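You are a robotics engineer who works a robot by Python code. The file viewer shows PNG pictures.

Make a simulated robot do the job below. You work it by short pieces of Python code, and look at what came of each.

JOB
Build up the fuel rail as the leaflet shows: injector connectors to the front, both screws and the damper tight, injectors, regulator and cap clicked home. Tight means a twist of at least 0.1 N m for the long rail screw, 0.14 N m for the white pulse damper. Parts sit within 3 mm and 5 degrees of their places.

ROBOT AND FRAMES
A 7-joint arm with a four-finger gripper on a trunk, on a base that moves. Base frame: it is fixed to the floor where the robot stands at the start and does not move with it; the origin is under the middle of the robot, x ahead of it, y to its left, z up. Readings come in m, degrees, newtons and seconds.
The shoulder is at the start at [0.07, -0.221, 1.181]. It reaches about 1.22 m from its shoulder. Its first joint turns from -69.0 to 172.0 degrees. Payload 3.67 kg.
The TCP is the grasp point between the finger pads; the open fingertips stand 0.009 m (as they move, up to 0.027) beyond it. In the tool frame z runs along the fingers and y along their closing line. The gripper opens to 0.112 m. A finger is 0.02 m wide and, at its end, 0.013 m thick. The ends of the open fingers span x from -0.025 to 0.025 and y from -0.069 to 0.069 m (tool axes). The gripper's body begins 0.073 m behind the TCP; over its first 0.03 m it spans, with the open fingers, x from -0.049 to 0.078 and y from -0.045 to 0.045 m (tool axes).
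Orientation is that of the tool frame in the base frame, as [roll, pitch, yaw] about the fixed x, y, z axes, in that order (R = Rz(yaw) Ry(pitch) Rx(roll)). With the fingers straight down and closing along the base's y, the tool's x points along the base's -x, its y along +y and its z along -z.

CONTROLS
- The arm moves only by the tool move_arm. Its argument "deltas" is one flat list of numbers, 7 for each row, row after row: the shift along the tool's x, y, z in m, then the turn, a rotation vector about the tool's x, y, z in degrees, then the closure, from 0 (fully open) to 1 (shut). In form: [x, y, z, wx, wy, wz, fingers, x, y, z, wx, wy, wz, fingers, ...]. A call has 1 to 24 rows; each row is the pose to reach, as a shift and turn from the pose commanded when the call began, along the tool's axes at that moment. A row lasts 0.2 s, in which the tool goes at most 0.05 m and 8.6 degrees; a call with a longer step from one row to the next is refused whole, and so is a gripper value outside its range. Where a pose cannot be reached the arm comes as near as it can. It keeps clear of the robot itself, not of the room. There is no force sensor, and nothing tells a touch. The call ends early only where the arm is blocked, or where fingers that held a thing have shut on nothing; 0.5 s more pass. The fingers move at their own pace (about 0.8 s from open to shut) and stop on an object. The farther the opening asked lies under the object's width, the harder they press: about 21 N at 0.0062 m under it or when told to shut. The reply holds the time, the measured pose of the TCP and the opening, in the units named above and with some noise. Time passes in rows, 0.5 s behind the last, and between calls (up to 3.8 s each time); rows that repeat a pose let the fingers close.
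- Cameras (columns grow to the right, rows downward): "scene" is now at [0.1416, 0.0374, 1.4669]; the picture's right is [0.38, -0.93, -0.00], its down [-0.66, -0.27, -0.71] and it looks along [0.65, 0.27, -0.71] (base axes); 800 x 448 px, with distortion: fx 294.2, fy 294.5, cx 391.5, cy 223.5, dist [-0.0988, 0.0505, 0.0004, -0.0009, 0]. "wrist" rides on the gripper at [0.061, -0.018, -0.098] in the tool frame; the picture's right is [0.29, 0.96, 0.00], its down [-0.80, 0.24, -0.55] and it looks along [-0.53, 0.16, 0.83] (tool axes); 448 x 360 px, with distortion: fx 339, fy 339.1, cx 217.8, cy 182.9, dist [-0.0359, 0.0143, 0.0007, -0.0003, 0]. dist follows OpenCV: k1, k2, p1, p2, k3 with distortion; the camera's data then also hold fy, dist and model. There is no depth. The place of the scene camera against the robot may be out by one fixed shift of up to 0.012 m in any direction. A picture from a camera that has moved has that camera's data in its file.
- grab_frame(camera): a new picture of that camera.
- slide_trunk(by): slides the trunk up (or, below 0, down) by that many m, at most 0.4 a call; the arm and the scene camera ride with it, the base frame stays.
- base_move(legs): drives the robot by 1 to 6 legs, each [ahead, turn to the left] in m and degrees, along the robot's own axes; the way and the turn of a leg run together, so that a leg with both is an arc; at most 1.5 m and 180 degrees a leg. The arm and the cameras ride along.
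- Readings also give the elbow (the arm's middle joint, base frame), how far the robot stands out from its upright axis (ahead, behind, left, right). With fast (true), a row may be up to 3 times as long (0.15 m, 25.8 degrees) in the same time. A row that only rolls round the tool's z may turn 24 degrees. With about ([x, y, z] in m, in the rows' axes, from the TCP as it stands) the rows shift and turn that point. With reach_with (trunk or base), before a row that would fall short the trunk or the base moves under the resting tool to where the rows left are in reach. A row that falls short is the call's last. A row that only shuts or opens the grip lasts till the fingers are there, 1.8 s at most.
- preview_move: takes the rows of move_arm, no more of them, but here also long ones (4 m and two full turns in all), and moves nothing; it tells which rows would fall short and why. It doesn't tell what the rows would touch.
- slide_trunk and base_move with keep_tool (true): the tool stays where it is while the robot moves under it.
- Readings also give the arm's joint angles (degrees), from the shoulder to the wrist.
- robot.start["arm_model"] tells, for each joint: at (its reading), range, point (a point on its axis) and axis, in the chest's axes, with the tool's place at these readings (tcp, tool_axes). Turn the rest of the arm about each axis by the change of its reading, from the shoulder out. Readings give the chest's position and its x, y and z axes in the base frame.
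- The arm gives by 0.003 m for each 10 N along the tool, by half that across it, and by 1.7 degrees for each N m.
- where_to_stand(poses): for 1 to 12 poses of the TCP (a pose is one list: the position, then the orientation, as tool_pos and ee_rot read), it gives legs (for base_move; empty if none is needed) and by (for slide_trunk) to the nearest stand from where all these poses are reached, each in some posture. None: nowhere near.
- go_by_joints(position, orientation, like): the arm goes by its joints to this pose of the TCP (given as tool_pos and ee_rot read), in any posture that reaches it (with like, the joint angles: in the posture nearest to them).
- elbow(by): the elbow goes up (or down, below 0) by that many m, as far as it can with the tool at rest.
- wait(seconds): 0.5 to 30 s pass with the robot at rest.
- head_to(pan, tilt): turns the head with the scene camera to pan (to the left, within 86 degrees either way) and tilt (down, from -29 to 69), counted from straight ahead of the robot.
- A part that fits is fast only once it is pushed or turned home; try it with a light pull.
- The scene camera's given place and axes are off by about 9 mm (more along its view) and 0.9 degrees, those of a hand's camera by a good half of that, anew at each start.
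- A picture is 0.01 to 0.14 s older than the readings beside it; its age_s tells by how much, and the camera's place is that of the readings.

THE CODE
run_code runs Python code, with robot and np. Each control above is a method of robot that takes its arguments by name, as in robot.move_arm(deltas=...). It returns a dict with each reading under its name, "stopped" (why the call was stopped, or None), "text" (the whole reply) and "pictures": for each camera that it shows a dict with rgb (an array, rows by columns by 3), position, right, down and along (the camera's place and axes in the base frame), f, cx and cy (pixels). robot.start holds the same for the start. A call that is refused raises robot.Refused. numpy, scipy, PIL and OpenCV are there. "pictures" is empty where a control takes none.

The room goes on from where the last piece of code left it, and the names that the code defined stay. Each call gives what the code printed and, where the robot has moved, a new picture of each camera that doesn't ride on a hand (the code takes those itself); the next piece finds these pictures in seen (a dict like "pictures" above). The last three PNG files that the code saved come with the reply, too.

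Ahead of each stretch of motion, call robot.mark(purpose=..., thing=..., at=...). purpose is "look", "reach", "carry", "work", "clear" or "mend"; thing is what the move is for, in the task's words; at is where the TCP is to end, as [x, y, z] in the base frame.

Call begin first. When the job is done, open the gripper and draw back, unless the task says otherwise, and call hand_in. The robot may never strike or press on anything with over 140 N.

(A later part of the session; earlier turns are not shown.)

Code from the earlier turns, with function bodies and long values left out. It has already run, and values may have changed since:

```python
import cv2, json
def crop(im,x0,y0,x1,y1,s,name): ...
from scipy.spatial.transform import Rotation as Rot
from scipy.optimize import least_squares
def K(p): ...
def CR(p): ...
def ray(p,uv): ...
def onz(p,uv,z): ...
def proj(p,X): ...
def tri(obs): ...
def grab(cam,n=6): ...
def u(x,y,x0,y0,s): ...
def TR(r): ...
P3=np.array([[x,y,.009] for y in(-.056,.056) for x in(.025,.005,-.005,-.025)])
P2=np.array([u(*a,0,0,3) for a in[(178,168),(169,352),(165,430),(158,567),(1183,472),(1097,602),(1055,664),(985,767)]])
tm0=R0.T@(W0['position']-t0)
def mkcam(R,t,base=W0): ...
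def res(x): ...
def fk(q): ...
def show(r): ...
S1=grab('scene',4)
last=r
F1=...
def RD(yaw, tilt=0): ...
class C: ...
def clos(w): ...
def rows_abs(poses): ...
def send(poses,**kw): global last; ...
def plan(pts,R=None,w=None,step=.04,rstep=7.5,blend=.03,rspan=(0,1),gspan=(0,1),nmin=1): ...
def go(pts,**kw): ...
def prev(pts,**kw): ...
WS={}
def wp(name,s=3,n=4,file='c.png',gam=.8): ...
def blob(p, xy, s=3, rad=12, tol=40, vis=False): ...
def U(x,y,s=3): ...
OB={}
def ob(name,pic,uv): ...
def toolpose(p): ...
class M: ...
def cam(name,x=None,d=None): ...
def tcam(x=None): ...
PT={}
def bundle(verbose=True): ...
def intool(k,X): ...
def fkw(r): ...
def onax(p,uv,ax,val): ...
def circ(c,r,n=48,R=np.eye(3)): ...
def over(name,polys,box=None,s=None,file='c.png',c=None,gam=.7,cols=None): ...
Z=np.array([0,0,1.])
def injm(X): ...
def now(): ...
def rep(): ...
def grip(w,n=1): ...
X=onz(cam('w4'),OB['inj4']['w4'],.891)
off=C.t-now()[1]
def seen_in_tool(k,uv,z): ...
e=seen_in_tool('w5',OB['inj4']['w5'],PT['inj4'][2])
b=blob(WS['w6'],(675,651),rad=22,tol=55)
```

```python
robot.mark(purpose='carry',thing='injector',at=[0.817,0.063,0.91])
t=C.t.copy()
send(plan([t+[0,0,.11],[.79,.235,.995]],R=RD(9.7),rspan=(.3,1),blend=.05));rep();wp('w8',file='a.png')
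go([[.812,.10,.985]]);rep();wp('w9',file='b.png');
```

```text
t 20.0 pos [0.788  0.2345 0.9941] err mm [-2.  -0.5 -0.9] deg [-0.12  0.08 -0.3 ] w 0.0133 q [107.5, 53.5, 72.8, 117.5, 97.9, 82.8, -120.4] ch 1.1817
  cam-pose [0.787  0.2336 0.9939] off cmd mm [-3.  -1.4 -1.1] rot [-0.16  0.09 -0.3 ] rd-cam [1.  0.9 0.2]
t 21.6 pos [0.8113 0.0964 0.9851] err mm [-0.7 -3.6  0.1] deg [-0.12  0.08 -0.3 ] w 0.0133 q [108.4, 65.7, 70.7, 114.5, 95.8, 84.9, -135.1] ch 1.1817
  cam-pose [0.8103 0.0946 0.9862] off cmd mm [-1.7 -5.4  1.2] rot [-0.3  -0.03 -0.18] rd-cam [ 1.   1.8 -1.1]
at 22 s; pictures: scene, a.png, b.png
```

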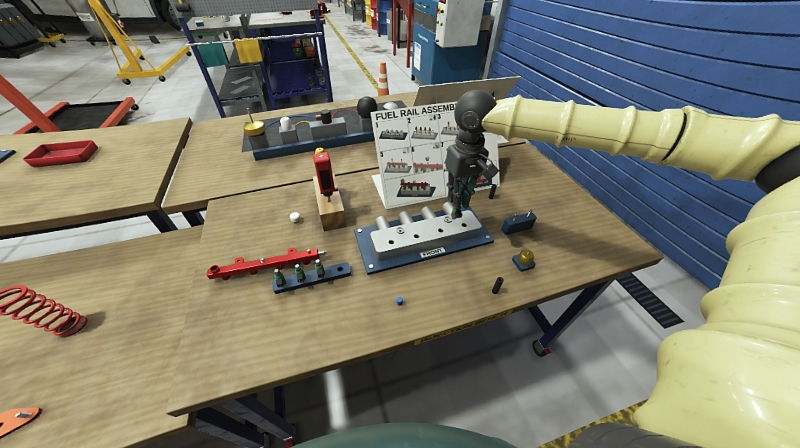

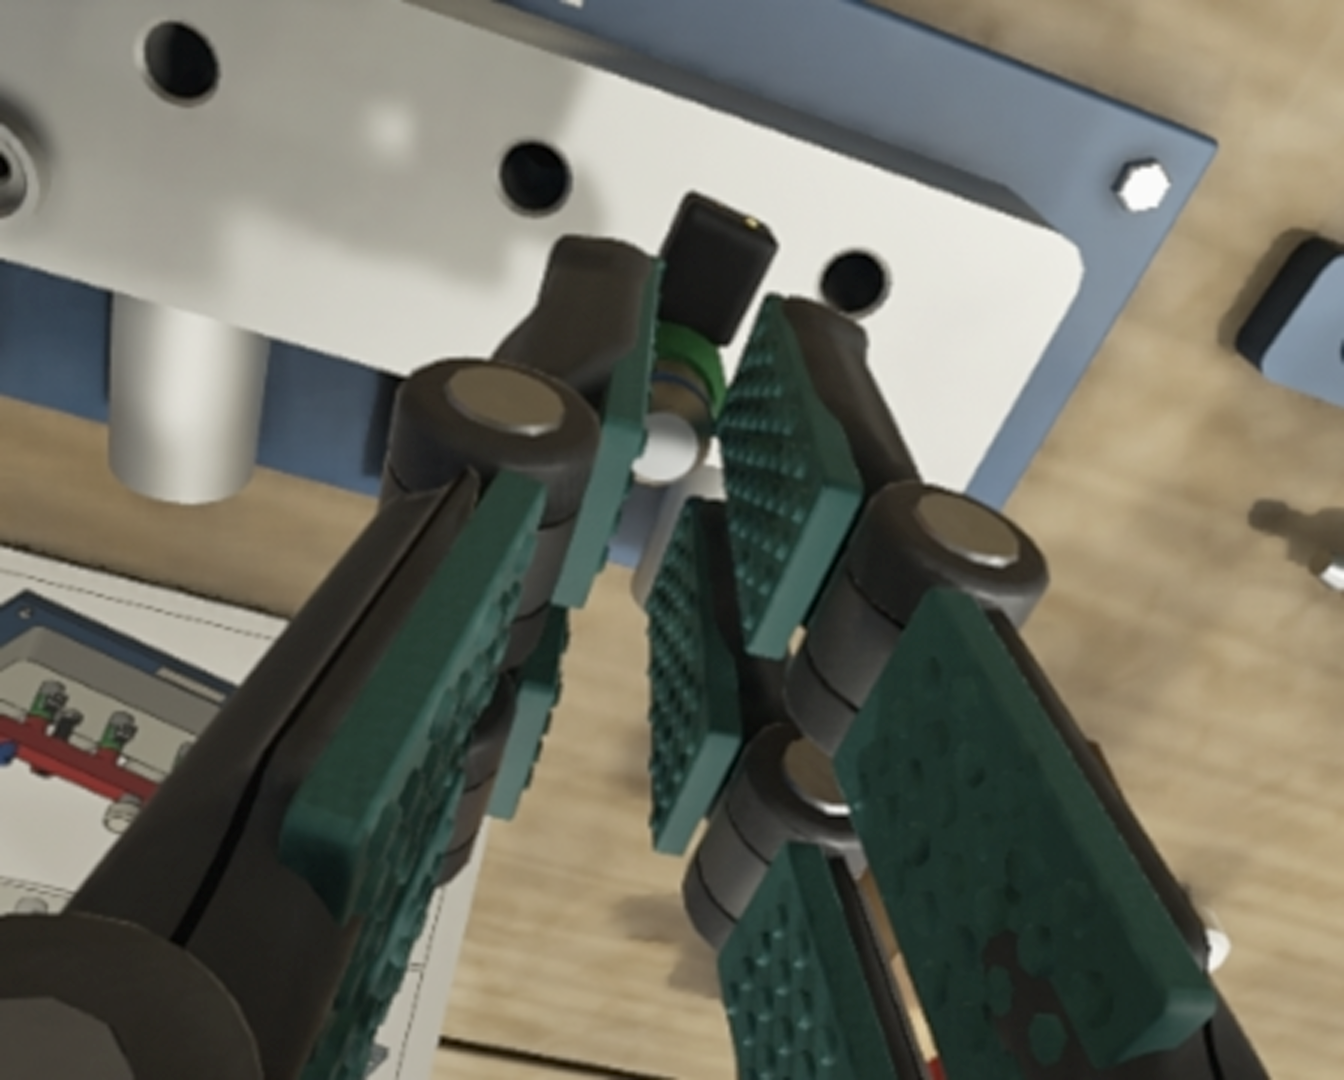

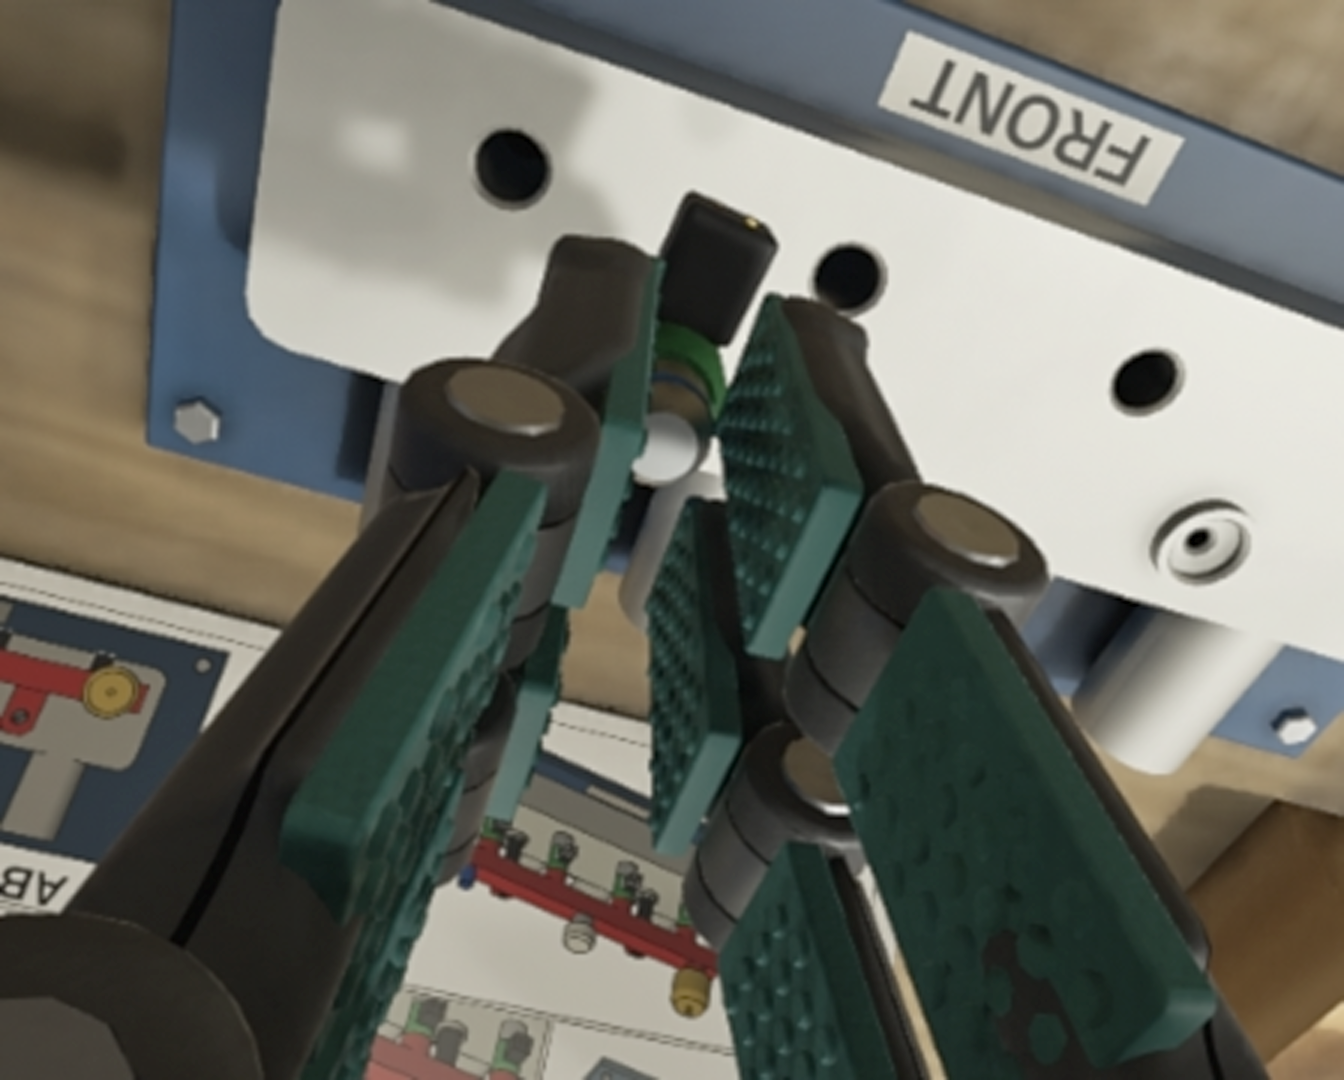

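```python
for n,pic,xy in[('h3','w8',(181,61)),('h2','w8',(535,177)),('h1','w8',(854,283)),('h4','w9',(513,166)),('h3','w9',(848,278)),('h2','w9',(1146,380))]:
    ob(n,pic,blob(WS[pic],xy,tol=150 if xy[0]>700 else 110,rad=20))
ob('boltFL','w8',U(1143,186));ob('boltBL','w9',U(1294,728));
bundle(['h2','h3','boltFL','boltBL','inj4']);print({k:(v*1e3).round(2) for k,v in M.d.items()})
X=onax(tcam(),U(663,448),2,.02);print(X)
def injt(X,R=np.eye(3)): return [circ(X+R@Z*h,r,R=R) for h,r in((0,.0046),(.004,.0068),(.018,.0068),(.018,.01),(.055,.01))]
over('w9',injt(X),(180,50,290,180),c=tcam(),file='a.png',gam=.55)
X7=onax(tcam(),U(636,651),2,-.015);print(X7)
over('w7',injt(X7),(170,80,280,240),c=tcam(),file='b.png',gam=.55)
S2=grab('scene');crop(S2['rgb'],425,165,495,240,14,'c.png')
```

```text
blob (181, 61) shift [-0.1  1. ] dia [26.2 31.4]
blob (535, 177) shift [-0.4  0.3] dia [25.  27.9]
blob (854, 283) shift [-4.1  5.6] dia [25.3 40.5]
blob (513, 166) shift [-0.4  0.8] dia [26.9 28.8]
blob (848, 278) shift [-3.4  5.4] dia [25.9 40.4]
blob (1146, 380) shift [0.1 0.7] dia [20.6 26.3]
mount [ 0.0622 -0.0188 -0.0927] [-0.5213 -0.1024 -0.7188] [ 0.0005 -0.0001] sd [0.0004 0.0003 0.0012] [0.0966 0.086  0.0501]
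inj4 [0.7357 0.4174 0.8904] [0.6 0.3 1.3] {'w3': 0.6, 'w4': 0.2, 'w5': 0.1}
boltFL [0.7327 0.3362 0.837 ] [0.5 0.3 1.2] {'w3': 0.3, 'w4': 0.5, 'w5': 0.3, 'w8': 0.5}
boltBL [0.8663 0.3561 0.8371] [0.7 0.5 1.3] {'w3': 0.1, 'w9': 0.1}
h3 [0.8017 0.1332 0.8666] [0.8 0.5 1.5] {'w8': 1.6, 'w9': 3.2}
h2 [0.7884 0.2053 0.8706] [0.5 0.4 1.4] {'w8': 0.3, 'w9': 0.3}
{'w1': array([-0.04, -0.09, -0.04, -0.37,  0.34, -0.4 ]), 'w2': array([-0.17, -0.02, -0.02,  0.15,  0.1 , -0.09]), 'w3': array([ 0.26,  0.08,  0.48,  0.89, -0.55, -0.85]), 'w4': array([ 0.81,  0.28, -0.25,  0.15, -0.2 ,  0.14]), 'w5': array([-0.28, -0.15, -0.01, -0.36,  0.  ,  0.36]), 'w8': array([ 0.03, -0.05,  0.02, -0.27, -0.04,  0.77]), 'w9': array([-0.21, -0.02, -0.04,  0.06,  0.26, -0.11])}
[ 0.0039 -0.0002  0.02  ]
view (180, 50, 290, 180) 8
[-0.0005 -0.0017 -0.015 ]
view (170, 80, 280, 240) 6
at 22 s; pictures: a.png, b.png, c.png
```

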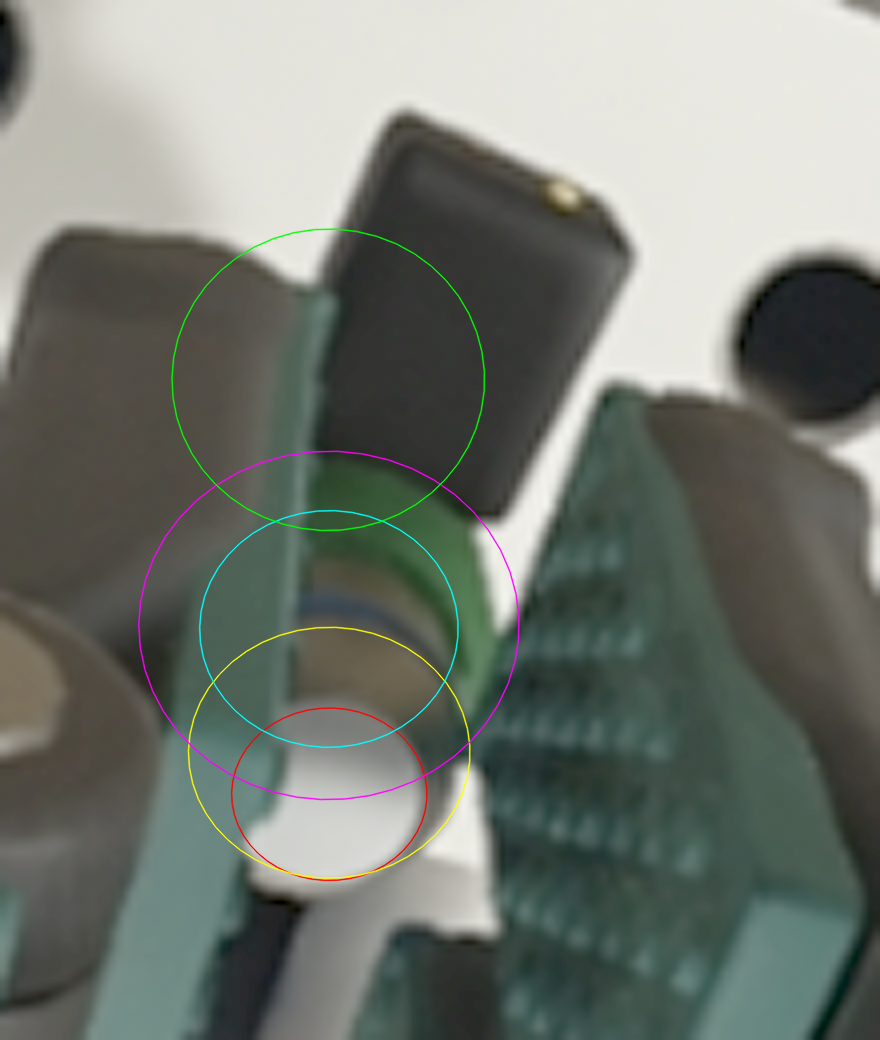

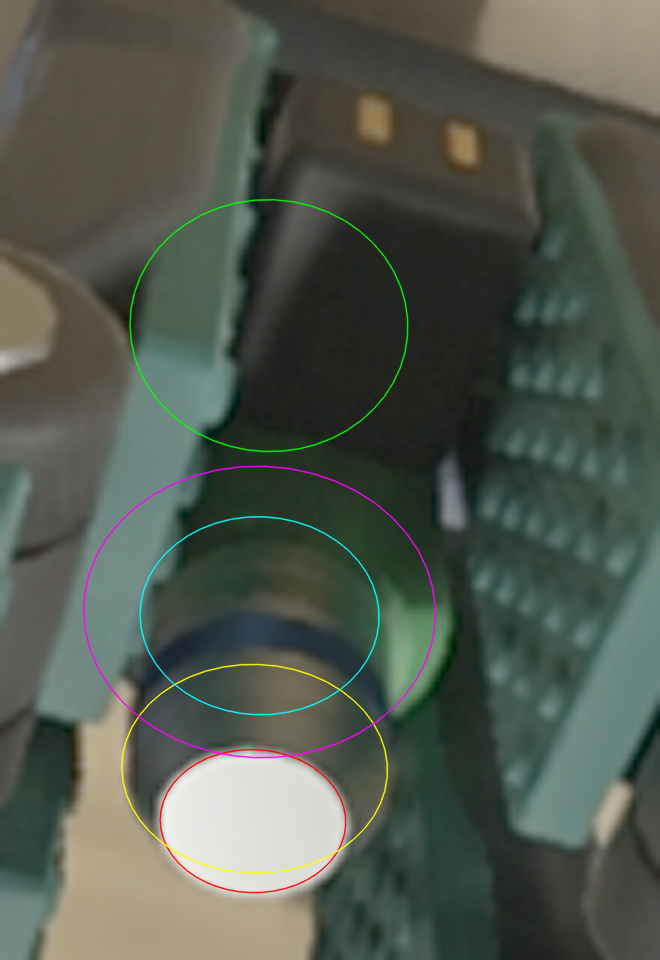

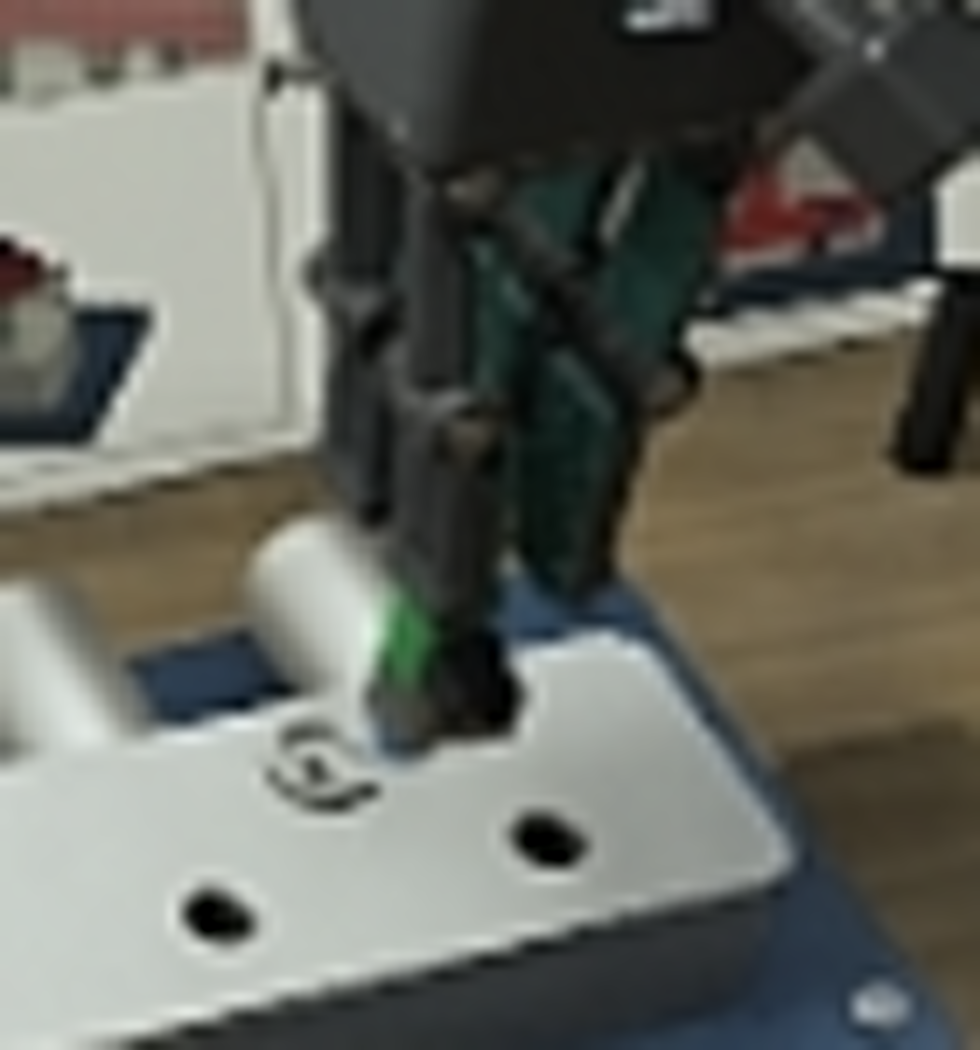

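```python
ob('h1','w8',U(854,284));ob('h3','w9',U(849,279));bundle(['h2','h3','boltFL','boltBL','inj4','inj3','inj2'])
for n,k in(('h1','w8'),('h4','w9')): PT[n]=onz(cam(k),OB[n][k],PT['h2'][2]);print(n,PT[n])
d=PT['h1']-PT['h4'];print(np.linalg.norm(d),np.degrees(np.arctan2(-d[0],d[1])))
SF=dict(F1);SF.pop('boss1');SF.pop('inj1')
SF.update(inj3=u(942,488,200,200,8),inj2=u(777,525,200,200,8),valve=u(870,401,200,200,8),tabR=u(735,404,200,200,8),tabL=u(311,484,200,200,8),blkBL=u(993,250,200,200,8),blkTL=u(962,122,200,200,8),damper=u(760,124,200,200,8),h4=u(547,840,425,165,14))
def fs(x):
    c=mkcam(CR(S1)@Rot.from_rotvec(x[3:]).as_matrix(),S1['position']+x[:3],S1)
    return np.r_[(proj(c,[PT[k] for k in SF])-np.array(list(SF.values()))).ravel()/.25,x[:3]/.01,x[3:]/.016]
ss=least_squares(fs,np.zeros(6));print(ss.x,(ss.fun[:-6]*.25).round(1))
SC=mkcam(CR(S1)@Rot.from_rotvec(ss.x[3:]).as_matrix(),S1['position']+ss.x[:3],S1)
over('w6',[],(190,80,420,250),file='a.png',gam=.5)
over('w4',[],(290,65,448,200),file='b.png',gam=.5)
```

```text
mount [ 0.0623 -0.0187 -0.0927] [-0.5398 -0.1511 -0.6859] [ 0.0005 -0.0001] sd [0.0004 0.0003 0.0012] [0.0952 0.0844 0.0486]
inj3 [0.7284 0.4673 0.8907] [0.6 0.4 1.3] {'w2': 0.2, 'w3': 0.2}
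inj2 [0.7208 0.5166 0.8907] [0.5 0.5 1.3] {'w2': 0.6, 'w4': 0.3}
inj4 [0.7357 0.4174 0.8904] [0.6 0.3 1.3] {'w3': 0.6, 'w4': 0.2, 'w5': 0.1}
boltFL [0.7327 0.3361 0.837 ] [0.5 0.3 1.2] {'w3': 0.3, 'w4': 0.5, 'w5': 0.3, 'w8': 0.5}
boltBL [0.8667 0.356  0.8369] [0.7 0.5 1.3] {'w3': 0.0, 'w9': 0.0}
h3 [0.7995 0.1339 0.8689] [0.5 0.3 1.4] {'w8': 0.2, 'w9': 0.2}
h2 [0.7885 0.2053 0.8703] [0.5 0.4 1.4] {'w8': 0.2, 'w9': 0.2}
h1 [0.7777 0.2767 0.8703]
h4 [0.8103 0.0615 0.8703]
0.21767227908119788 8.632719677649618
[ 0.0036 -0.0124  0.0004  0.0084  0.0051  0.0152] [ 0.2  0.   0.3  0.1 -0.3  0.4 -0.1  0.1 -0.1  0.4  0.2 -0.1 -0.2 -0.3  0.2 -0.  -0.1 -0.2  0.2  0.3  0.1  0.1  0.1  0.2 -0.1 -0.3 -0.5 -0.3  0.2
 -0.4]
view (190, 80, 420, 250) 5
view (290, 65, 448, 200) 8
at 22 s; pictures: a.png, b.png
```

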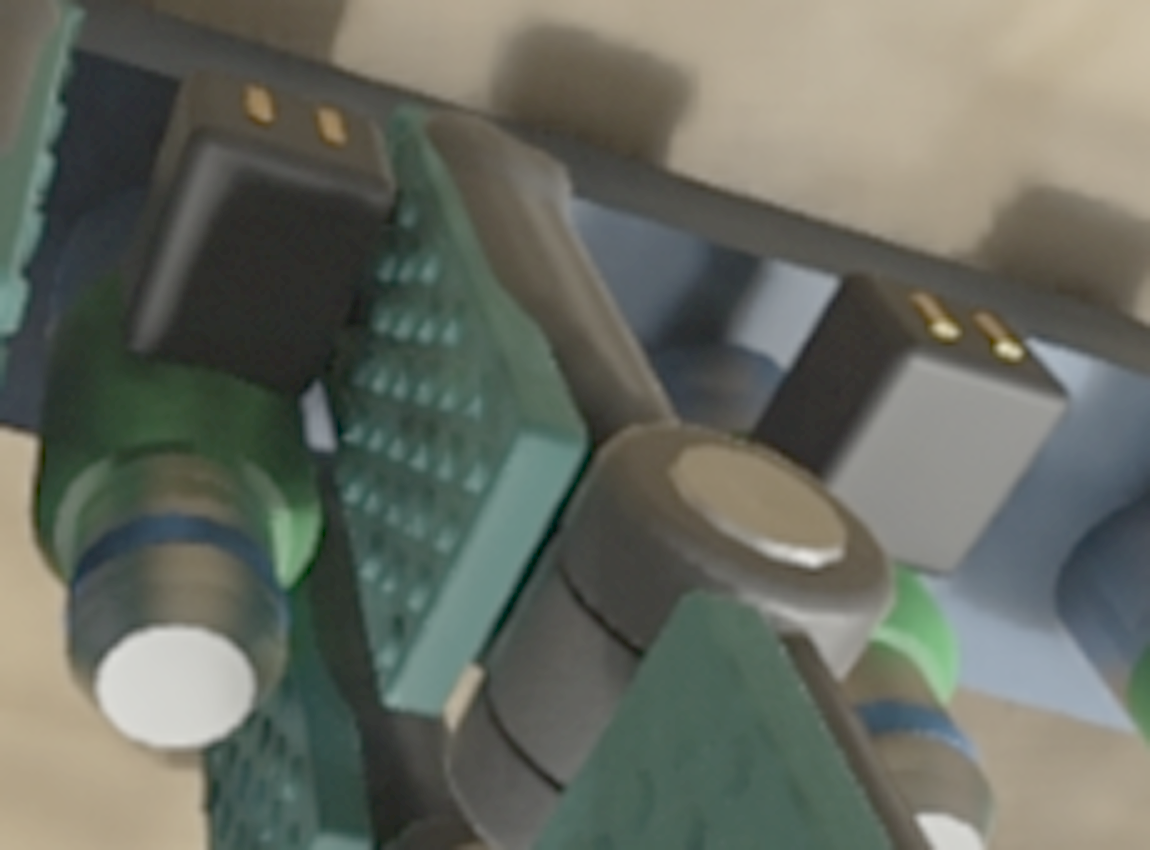

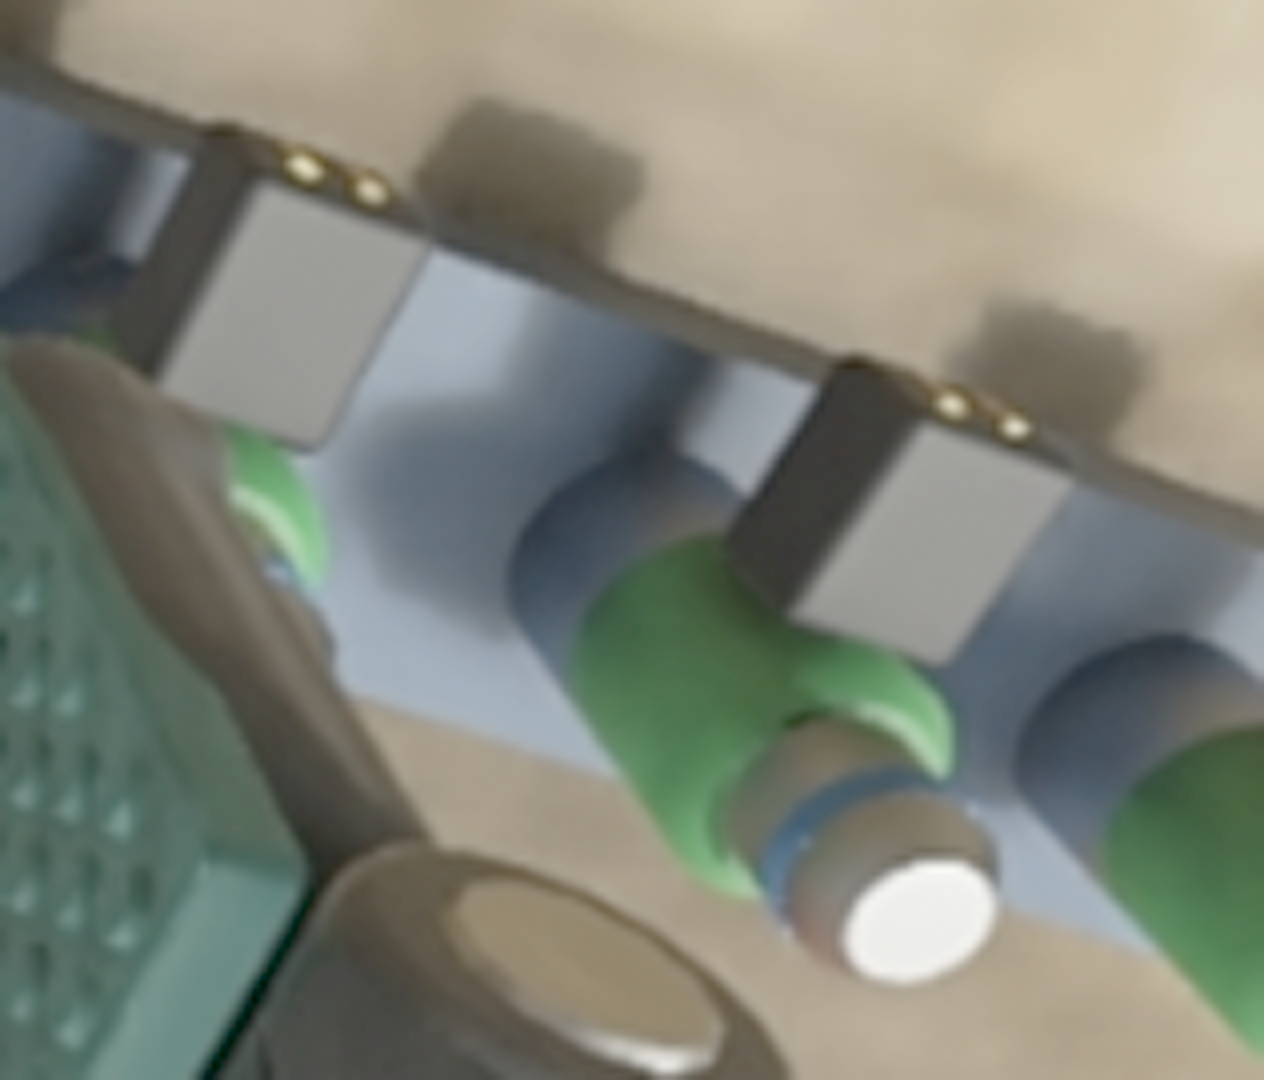

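```python
A6=lambda x,y:u(x,y,190,80,5);A4=lambda x,y:u(x,y,290,65,8);A9=lambda x,y:u(x,y,180,50,8)
CN={}
for n,a,b,c_ in[('FL',(903,352),(262,182),(905,497)),('FR',(1067,400),(432,240),(952,508)),('BR',(945,575),(315,455),(928,551)),('pa',(940,328),(303,166),(918,484)),('pb',(1006,350),(370,188),(937,491))]:
    X,e=tri([(cam('w6'),A6(*a)),(cam('w4'),A4(*b)),(cam('w3'),U(*c_))]);CN[n]=RD(8.6).T@(X-PT['inj3']);print(n,CN[n],e)
def cdist(c,P,uv):
    q=proj(c,P);return np.array([np.linalg.norm(q-x,axis=1).min() for x in uv])
def sdist(c,P,uv):
    q=proj(c,P);m=q.mean(0);o=[]
    for x in uv:
        i=np.linalg.norm(q[:-1]-x,axis=1).argmin();t=q[i+1]-q[i-1 if i else -2];n=np.array([t[1],-t[0]]);n/=np.linalg.norm(n)
        o.append((x-q[i])@n*np.sign((q[i]-m)@n))
    return np.array(o)
disc=[A9(*a) for a in[(330,696),(400,722),(427,790),(400,855),(335,880),(275,868),(245,835)]]
def f(x):
    R=Rot.from_rotvec(x[3:]).as_matrix();c=tcam()
    return np.r_[(proj(c,[x[:3]+R@CN[k] for k in('FL','FR','BR','pb')])-np.array([A9(398,128),A9(637,255),A9(500,527),A9(563,192)])).ravel(),sdist(c,circ(x[:3],.0047,96,R),disc)*2]
s=least_squares(f,[.004,0,.02,0,-.1,0],x_scale=[.001]*3+[.02]*3);print(s.x[:3],np.degrees(s.x[3:]),s.fun.round(1))
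Ri=Rot.from_rotvec(s.x[3:]).as_matrix();ti=s.x[:3]
over('w9',injt(ti,Ri)+[circ(ti+Ri@Z*.010,.007,R=Ri)],(180,50,290,180),c=tcam(),file='a.png',gam=.55)
R9,t9=toolpose(WS['w9'])
over(S2,[(P@R9.T+t9) for P in injt(ti,Ri)+[circ(ti+Ri@Z*.062,.007,R=Ri),circ(ti+Ri@Z*.068,.005,R=Ri),np.array([ti+Ri@CN[k] for k in('FL','FR','BR')])]],(438,190,478,230),c=SC,file='b.png')
print('tip in tool',ti+Ri@Z*.068)
```

```text
FL [ 0.026  -0.0083  0.0184] [array([1.2, 1.3]), array([-1.1,  0.2]), array([ 0.2, -0.7])]
FR [0.0258 0.0051 0.0202] [array([1.1, 0.3]), array([-0.1,  0.6]), array([-0.4, -0.5])]
BR [0.0095 0.007  0.0232] [array([ 0.5, -0.9]), array([0.8, 0.3]), array([-0.7,  0.2])]
pa [ 0.0266 -0.0033  0.0252] [array([ 0.1, -0.9]), array([-0.4,  0.1]), array([0.2, 0.4])]
pb [0.0269 0.0013 0.0241] [array([ 0.5, -0.8]), array([0.1, 0.4]), array([-0.3,  0.1])]
[ 0.0038 -0.0001  0.0207] [ 0.7237 -6.628   9.9611] [ 0.6  0.5 -0.9 -0.2  0.1  0.6  0.3 -0.8  0.1 -0.  -0.5  0.5 -0.2  0.3 -0.5]
view (180, 50, 290, 180) 8
view (438, 190, 478, 230) 27
tip in tool [-0.0039 -0.0017  0.0882]
at 22 s; pictures: a.png, b.png
```

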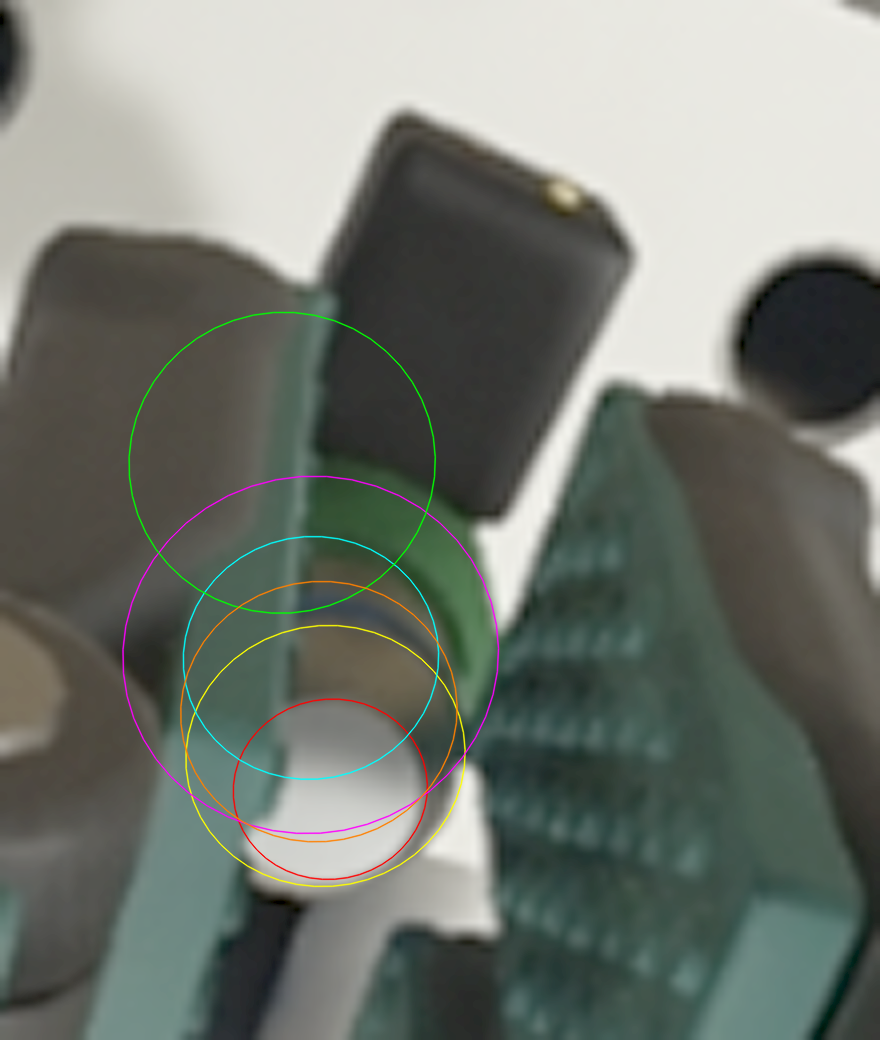

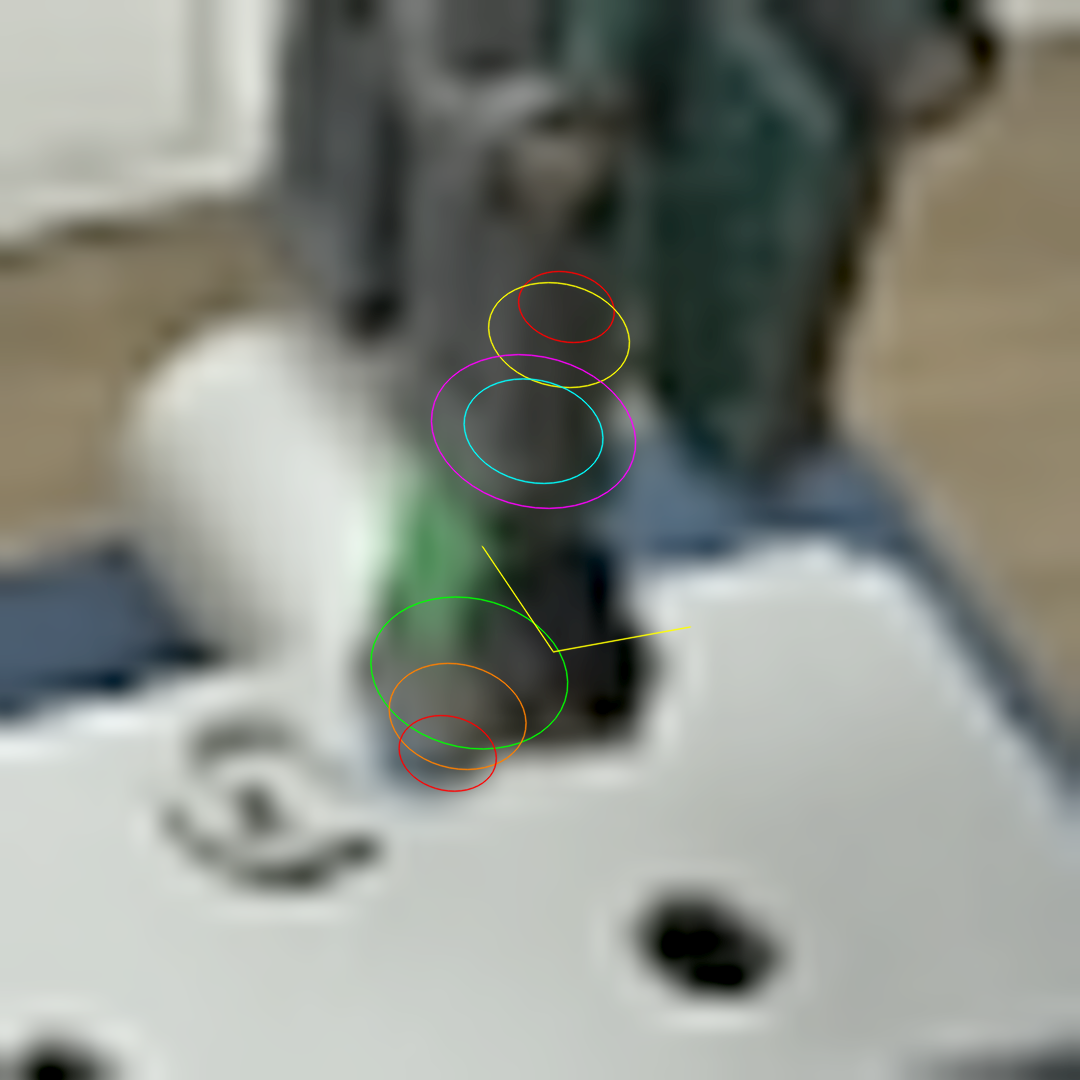

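```python
def rest(s=.5):
    global last
    last=robot.wait(seconds=s);print('t',last['t'],last['tool_pos'],last['ee_rot'],last['grip_width'],last['joint angles']);return rep()
rep();rest();wp('w10',file='a.png');
```

```text
cam-pose [0.8103 0.0946 0.9862] off cmd mm [-1.7 -5.4  1.2] rot [-0.3  -0.03 -0.18] rd-cam [ 1.   1.8 -1.1]
t 22.1 [0.8123, 0.0966, 0.9836] [-180.0, -0.1, -170.6] 0.0133 [108.3, 65.6, 70.7, 114.4, 95.8, 84.7, -135.0]
  cam-pose [0.8113 0.0957 0.985 ] off cmd mm [-0.7 -4.3 -0. ] rot [-0.2   0.08 -0.43] rd-cam [ 1.   0.9 -1.4]
at 22 s; pictures: scene, a.png
```

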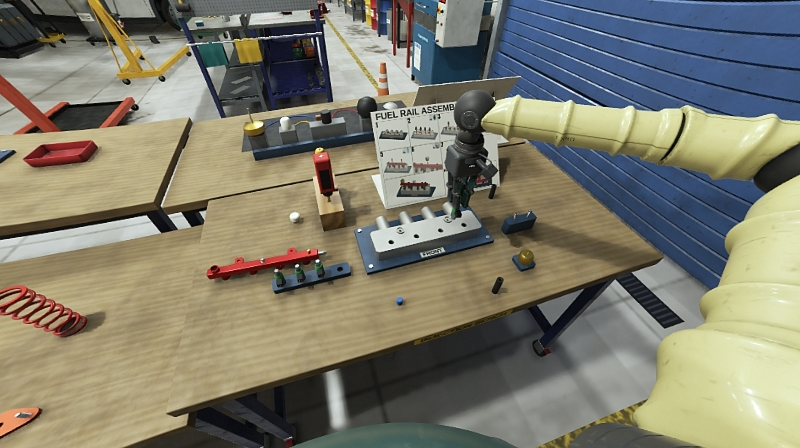

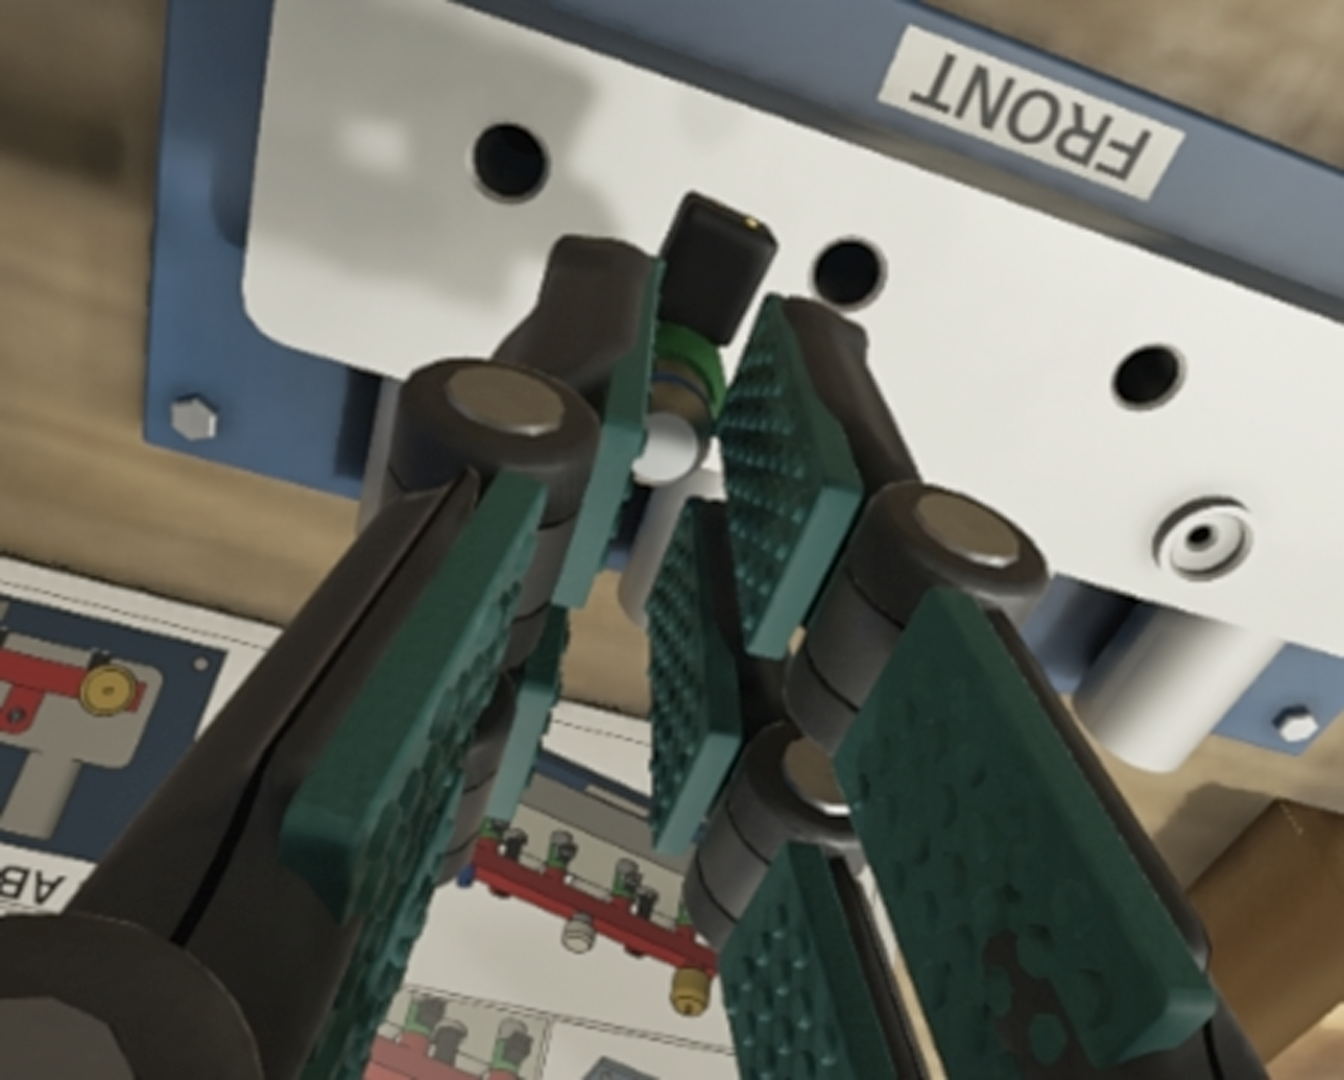

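```python
def hole(p,xy,rad=20,s=3,fr=.5,rmax=None,dark=True,ang=(0,360),show_=True):
    # ellipse through the half-contrast edge round a dark (or bright) patch
    from scipy.ndimage import map_coordinates
    g=p['rgb'].astype(float).mean(2);c=u(*xy,0,0,s);rr=np.arange(0,rad,.1);E=[]
    for a in np.radians(np.arange(ang[0],ang[1],6)):
        v=map_coordinates(g,[c[1]+rr*np.sin(a),c[0]+rr*np.cos(a)],order=1)
        if not dark: v=-v
        th=v[:10].mean()+fr*(v.max()-v[:10].mean()) if fr<1 else v[:10].mean()+fr
        i=np.argmax(v>th)
        if i: E.append(c+rr[i]*np.array([np.cos(a),np.sin(a)]))
    E=np.array(E,np.float32);el=cv2.fitEllipse(E)
    if show_: print('hole',xy,'shift',(np.array(el[0])-c).round(1),'dia',np.round(el[1],1))
    return np.array(el[0])
for n,pic,xy in[('h3','w8',(181,61)),('h2','w8',(535,177)),('h1','w8',(854,283)),('h4','w9',(513,166)),('h3','w9',(848,278)),('h2','w9',(1146,380)),('h4','w10',(510,160)),('h3','w10',(847,273)),('h2','w10',(1147,375))]:
    ob(n,pic,hole(WS[pic],xy,fr=45))
ob('boltBL','w10',U(1297,725));ob('boltBR','w10',U(193,420));ob('boltBR','w9',U(196,425))
ob('inj4','w6',b);ob('boltFL','w6',U(97,136));ob('blkBL','w6',U(560,980))
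for n,a,b_,c_ in[('cFL',(903,352),(262,182),(905,497)),('cFR',(1067,400),(432,240),(952,508)),('cBR',(945,575),(315,455),(928,551)),('pin3a',(940,328),(303,166),(918,484)),('pin3b',(1006,350),(370,188),(937,491))]:
    ob(n,'w6',A6(*a));ob(n,'w4',A4(*b_))
ob('cFL','w5',U(1062,474));ob('cFR','w5',U(1160,499))
SIG={k:.0007 for k in('w2','w3','w4','w5','w6','w7','w8','w9')}
def bundle(verbose=True):
    names=[n for n in OB if len(OB[n])>1];pics=sorted({k for n in names for k in OB[n]})
    X0=np.array([PT[n] if n in PT else tri([(cam(k),v) for k,v in OB[n].items()])[0] for n in names])
    idx={k:[i for i,n in enumerate(names) if k in OB[n]] for k in pics}
    uv={k:np.array([OB[names[i]][k] for i in idx[k]]) for k in pics}
    sg=np.array([[SIG.get(k,.0003)]*3+[SIG.get(k,.0003)*2.5]*3 for k in pics])
    G=[[names.index(n) for n in g if n in names] for g in LEVEL];G=[g for g in G if len(g)>1]
    def f(z,ret=False):
        x=z[:8];d=z[8:8+6*len(pics)].reshape(-1,6);X=z[8+6*len(pics):].reshape(-1,3)
        e={k:proj(cam(k,x,d[j]),X[idx[k]])-uv[k] for j,k in enumerate(pics)}
        if ret: return x,d,X,e
        Q=P3.copy();Q[:,1]+=np.sign(Q[:,1])*x[6];Q[:,2]+=x[7]
        return np.r_[np.concatenate([v.ravel() for v in e.values()])/.35,(proj(tcam(x),Q)-P2).ravel()/.8,x[:3]/.005,x[3:6]/.01,x[6]/.001,x[7]/.001,(d/sg).ravel(),np.concatenate([X[g,2]-X[g,2].mean() for g in G])/.0002]
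    s=least_squares(f,np.r_[M.x[:6],0,0,np.zeros(6*len(pics)),X0.ravel()],x_scale=.001,loss='soft_l1',f_scale=2,max_nfev=15)
    x,d,X,e=f(s.x,True);M.x=x;M.d=dict(zip(pics,d));sd=np.sqrt(np.diag(np.linalg.inv(s.jac.T@s.jac)))
    print('mount',tm0+x[:3],np.degrees(x[3:6]),x[6:],'sd',sd[:3],np.degrees(sd[3:6]))
    sx=sd[8+6*len(pics):].reshape(-1,3)
    for i,n in enumerate(names):
        PT[n]=X[i]
        if verbose is True or (verbose and n in verbose): print(n,X[i],(sx[i]*1e3).round(1),{k:float(np.linalg.norm(e[k][idx[k].index(i)]).round(1)) for k in OB[n]})
LEVEL=[['h1','h2','h3','h4'],['boltFL','boltBL','boltBR','boltFR'],['inj1','inj2','inj3','inj4']]
PT['boltBR']=onz(cam('w10'),OB['boltBR']['w10'],.837)
bundle();print({k:(v*1e3).round(2) for k,v in M.d.items()})
PT['h1']=onz(cam('w8'),OB['h1']['w8'],PT['h2'][2]);d=PT['h1']-PT['h4'];print(np.linalg.norm(d),np.degrees(np.arctan2(-d[0],d[1])))
for n in('cFL','cFR','cBR','pin3a','pin3b'): print(n,RD(8.6).T@(PT[n]-PT['inj3']))
```

```text
hole (181, 61) shift [0.  0.4] dia [22.3 27.7]
hole (535, 177) shift [-0.2 -0. ] dia [22.1 24.8]
hole (854, 283) shift [-0.3 -0.1] dia [20.  21.5]
hole (513, 166) shift [-0.4  0.3] dia [23.3 25.8]
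hole (848, 278) shift [-0.3  0.1] dia [21.  22.3]
hole (1146, 380) shift [-0.5  0.1] dia [17.  22.4]
hole (510, 160) shift [-0.   0.4] dia [23.3 26.3]
hole (847, 273) shift [-0.1 -0. ] dia [20.9 22.8]
hole (1147, 375) shift [-0.3  0.2] dia [17.2 22.5]
mount [ 0.0621 -0.0186 -0.093 ] [-0.3908 -0.1509 -0.7296] [ 0.0005 -0.0001] sd [0.0004 0.0003 0.0012] [0.1326 0.1021 0.0571]
inj3 [0.7287 0.4677 0.8898] [0.6 0.5 1.3] {'w2': 0.2, 'w3': 0.2}
inj2 [0.721  0.5171 0.8898] [0.6 0.6 1.3] {'w2': 0.5, 'w4': 0.2}
inj4 [0.7357 0.4177 0.8897] [0.6 0.4 1.3] {'w3': 0.7, 'w4': 0.8, 'w5': 0.6, 'w6': 146.4}
valve [0.7875 0.497  0.8667] [0.9 0.7 1.5] {'w2': 0.1, 'w3': 0.0}
stud [0.7758 0.6186 0.8646] [0.8 0.8 1.4] {'w2': 0.3, 'w1': 0.3, 'w4': 0.0}
tabR [0.8151 0.5501 0.8391] [1.1 0.9 1.7] {'w2': 0.1, 'w3': 0.1}
blkBL [0.8929 0.4641 0.8213] [1.3 0.7 1.6] {'w2': 0.1, 'w3': 0.3, 'w4': 0.3, 'w5': 0.1, 'w6': 0.3}
blkTL [0.8938 0.4644 0.8896] [1.4 0.7 1.6] {'w2': 0.0, 'w3': 0.2, 'w4': 0.2}
damper [0.9548 0.553  0.8443] [1.8 1.1 1.8] {'w2': 0.1, 'w3': 0.3, 'w4': 0.2}
pin3a [0.703  0.4612 0.8633] [0.6 0.5 1.4] {'w2': 0.4, 'w3': 0.5, 'w4': 0.3, 'w5': 0.4, 'w6': 0.3}
pin3b [0.7021 0.4662 0.8634] [0.6 0.5 1.3] {'w2': 0.6, 'w3': 0.2, 'w4': 0.6, 'w5': 0.2, 'w6': 0.7}
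pin2a [0.6952 0.5103 0.8643] [0.6 0.6 1.4] {'w2': 0.2, 'w3': 0.7, 'w4': 0.5}
pin2b [0.6944 0.5156 0.8642] [0.6 0.6 1.4] {'w2': 0.3, 'w3': 0.0, 'w4': 0.2}
tabL [0.8008 0.6936 0.8398] [1.5 1.  1.9] {'w2': 0.2, 'w1': 0.3}
sock [0.7649 0.7402 0.8627] [1.3 1.  1.8] {'w2': 0.1, 'w1': 0.1}
boltFL [0.7326 0.336  0.837 ] [0.5 0.5 1.3] {'w3': 0.2, 'w4': 0.3, 'w5': 0.4, 'w8': 0.1, 'w6': 0.6}
boltBL [0.8662 0.3556 0.8369] [0.7 0.7 1.3] {'w3': 0.1, 'w9': 0.1, 'w10': 0.1}
h3 [0.7988 0.1334 0.8698] [0.6 0.5 1.5] {'w8': 0.2, 'w9': 0.2, 'w10': 0.1}
h2 [0.7881 0.205  0.8699] [0.6 0.6 1.5] {'w8': 0.2, 'w9': 0.1, 'w10': 0.3}
h4 [0.8095 0.0617 0.8699] [0.6 0.4 1.5] {'w9': 0.1, 'w10': 0.1}
boltBR [0.9181 0.0101 0.8369] [0.8 0.6 1.3] {'w10': 0.4, 'w9': 0.4}
cFL [0.7047 0.4575 0.8671] [0.6 0.8 1.7] {'w6': 0.3, 'w4': 0.9, 'w5': 0.4}
cFR [0.7024 0.4696 0.8677] [0.6 0.8 1.5] {'w6': 0.4, 'w4': 0.2, 'w5': 0.3}
cBR [0.718  0.4722 0.8676] [0.7 0.8 1.6] {'w6': 0.0, 'w4': 0.0}
{'w1': array([-0.01, -0.03, -0.01, -0.12,  0.08, -0.04]), 'w10': array([ 0.05,  0.01,  0.1 , -0.05, -0.23,  0.36]), 'w2': array([-0.35,  0.4 , -0.03,  0.73, -0.63, -0.06]), 'w3': array([ 0.3 ,  0.12,  0.73,  1.44, -0.18, -2.12]), 'w4': array([ 1.06,  0.52, -0.76,  0.05, -0.6 , -0.66]), 'w5': array([-0.39, -0.13, -0.39, -2.6 , -1.08,  0.25]), 'w6': array([-0.3 , -0.93,  0.19,  1.26,  2.04,  2.01]), 'w8': array([-0.23, -0.31,  0.24, -0.58,  0.13, -0.19]), 'w9': array([-0.1 ,  0.36, -0.49,  0.95,  0.91, -1.8 ])}
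0.21677334847028576 8.541865177550022
cFL [ 0.0253 -0.0064  0.0227]
cFR [0.0258 0.0059 0.0221]
cBR [0.01   0.0061 0.0222]
pin3a [ 0.0264 -0.0025  0.0266]
pin3b [0.0265 0.0026 0.0264]
at 22 s; pictures: none, as the robot has not moved
```

```python
ob('inj4','w6',blob(WS['w6'],(675,651),rad=22,tol=55));bundle(['h2','h3','h4','inj2','inj3','inj4','cFL','cFR','cBR'])
PT['h1']=onz(cam('w8'),OB['h1']['w8'],PT['h2'][2])
CN=dict(FL=np.array([.0258,-.0063,.0222]),FR=np.array([.0258,.0063,.0222]),BR=np.array([.0098,.0063,.0222]),BL=np.array([.0098,-.0063,.0222]),pa=np.array([.0265,-.0025,.0265]),pb=np.array([.0265,.0025,.0265]))
def f(x):
    R=Rot.from_rotvec(x[3:]).as_matrix();c=tcam()
    return np.r_[(proj(c,[x[:3]+R@CN[k] for k in('FL','FR','BR','pb')])-np.array([A9(403,135),A9(632,255),A9(498,524),A9(563,192)])).ravel(),sdist(c,circ(x[:3],.0047,96,R),disc)*2]
s=least_squares(f,[.004,0,.02,0,-.1,0],x_scale=[.001]*3+[.02]*3);print(s.x[:3],np.degrees(s.x[3:]),s.fun.round(1))
cov=np.linalg.inv(s.jac.T@s.jac)*.25;print(np.sqrt(np.diag(cov)))
Ri=Rot.from_rotvec(s.x[3:]).as_matrix();ti=s.x[:3]
def injfull(t,R):
    top=np.array([t+R@CN[k] for k in('FL','FR','BR','BL','FL')])
    return [circ(t+R@Z*h,r,R=R) for h,r in((0,.0047),(.0095,.007),(.0175,.007),(.020,.010),(.055,.01))]+[top,top+R@Z*.014,circ(t+R@Z*.062,.007,R=R),circ(t+R@Z*.068,.005,R=R)]
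over('w10',injfull(ti,Ri)[:7],(180,50,290,180),c=tcam(),file='a.png',gam=.55)
over('w6',injfull(PT['inj4'],RD(8.6))[:7],(180,80,290,240),file='c.png',gam=.55)
S3=grab('scene');R9,t9=toolpose(WS['w10'])
def fing(w,z=.0267): return [np.array([[sx*x,sy*y,z] for x,y in((.005,w/2),(.025,w/2),(.025,w/2+.013),(.005,w/2+.013),(.005,w/2))]) for sx in(1,-1) for sy in(1,-1)]
ss=least_squares(fs,np.zeros(6));SC=mkcam(CR(S1)@Rot.from_rotvec(ss.x[3:]).as_matrix(),S1['position']+ss.x[:3],S1)
over(S3,[(P@R9.T+t9) for P in injfull(ti,Ri)[3:]+fing(.0133)]+[circ(PT[k],.007) for k in('h3','h4')],(438,190,478,230),c=SC,file='b.png')
print('tip in tool',ti+Ri@Z*.068)
```

```text
blob (675, 651) shift [-0.4  0.4] dia [24.  30.8]
mount [ 0.0621 -0.0185 -0.093 ] [-0.3891 -0.1837 -0.7308] [ 0.0005 -0.0001] sd [0.0004 0.0003 0.0012] [0.1317 0.1003 0.057 ]
inj3 [0.7286 0.4675 0.8901] [0.6 0.5 1.3] {'w2': 0.2, 'w3': 0.1}
inj2 [0.7209 0.5169 0.8901] [0.6 0.6 1.3] {'w2': 0.5, 'w4': 0.2}
inj4 [0.7358 0.4175 0.89  ] [0.6 0.4 1.3] {'w3': 0.5, 'w4': 0.2, 'w5': 0.2, 'w6': 0.1}
h3 [0.7989 0.1334 0.8698] [0.6 0.5 1.5] {'w8': 0.2, 'w9': 0.2, 'w10': 0.1}
h2 [0.7882 0.2049 0.8699] [0.6 0.6 1.5] {'w8': 0.2, 'w9': 0.1, 'w10': 0.3}
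h4 [0.8096 0.0617 0.8698] [0.6 0.4 1.5] {'w9': 0.1, 'w10': 0.1}
cFL [0.7046 0.4574 0.8674] [0.6 0.8 1.6] {'w6': 0.3, 'w4': 0.8, 'w5': 0.6}
cFR [0.7023 0.4696 0.8679] [0.6 0.7 1.5] {'w6': 0.2, 'w4': 0.2, 'w5': 0.2}
cBR [0.718  0.4724 0.8674] [0.7 0.8 1.5] {'w6': 0.1, 'w4': 0.2}
[ 0.0039 -0.0001  0.0207] [-0.3385 -7.133   6.9838] [ 0.8  1.1 -0.1 -1.  -0.3  0.2 -0.2 -0.3 -0.1  0.  -0.4  0.4 -0.3  0.2 -0.5]
[0.0004 0.0001 0.0007 0.0123 0.0088 0.0131]
view (180, 50, 290, 180) 8
view (180, 80, 290, 240) 6
view (438, 190, 478, 230) 27
tip in tool [-0.0046 -0.0002  0.0881]
at 22 s; pictures: a.png, c.png, b.png
```

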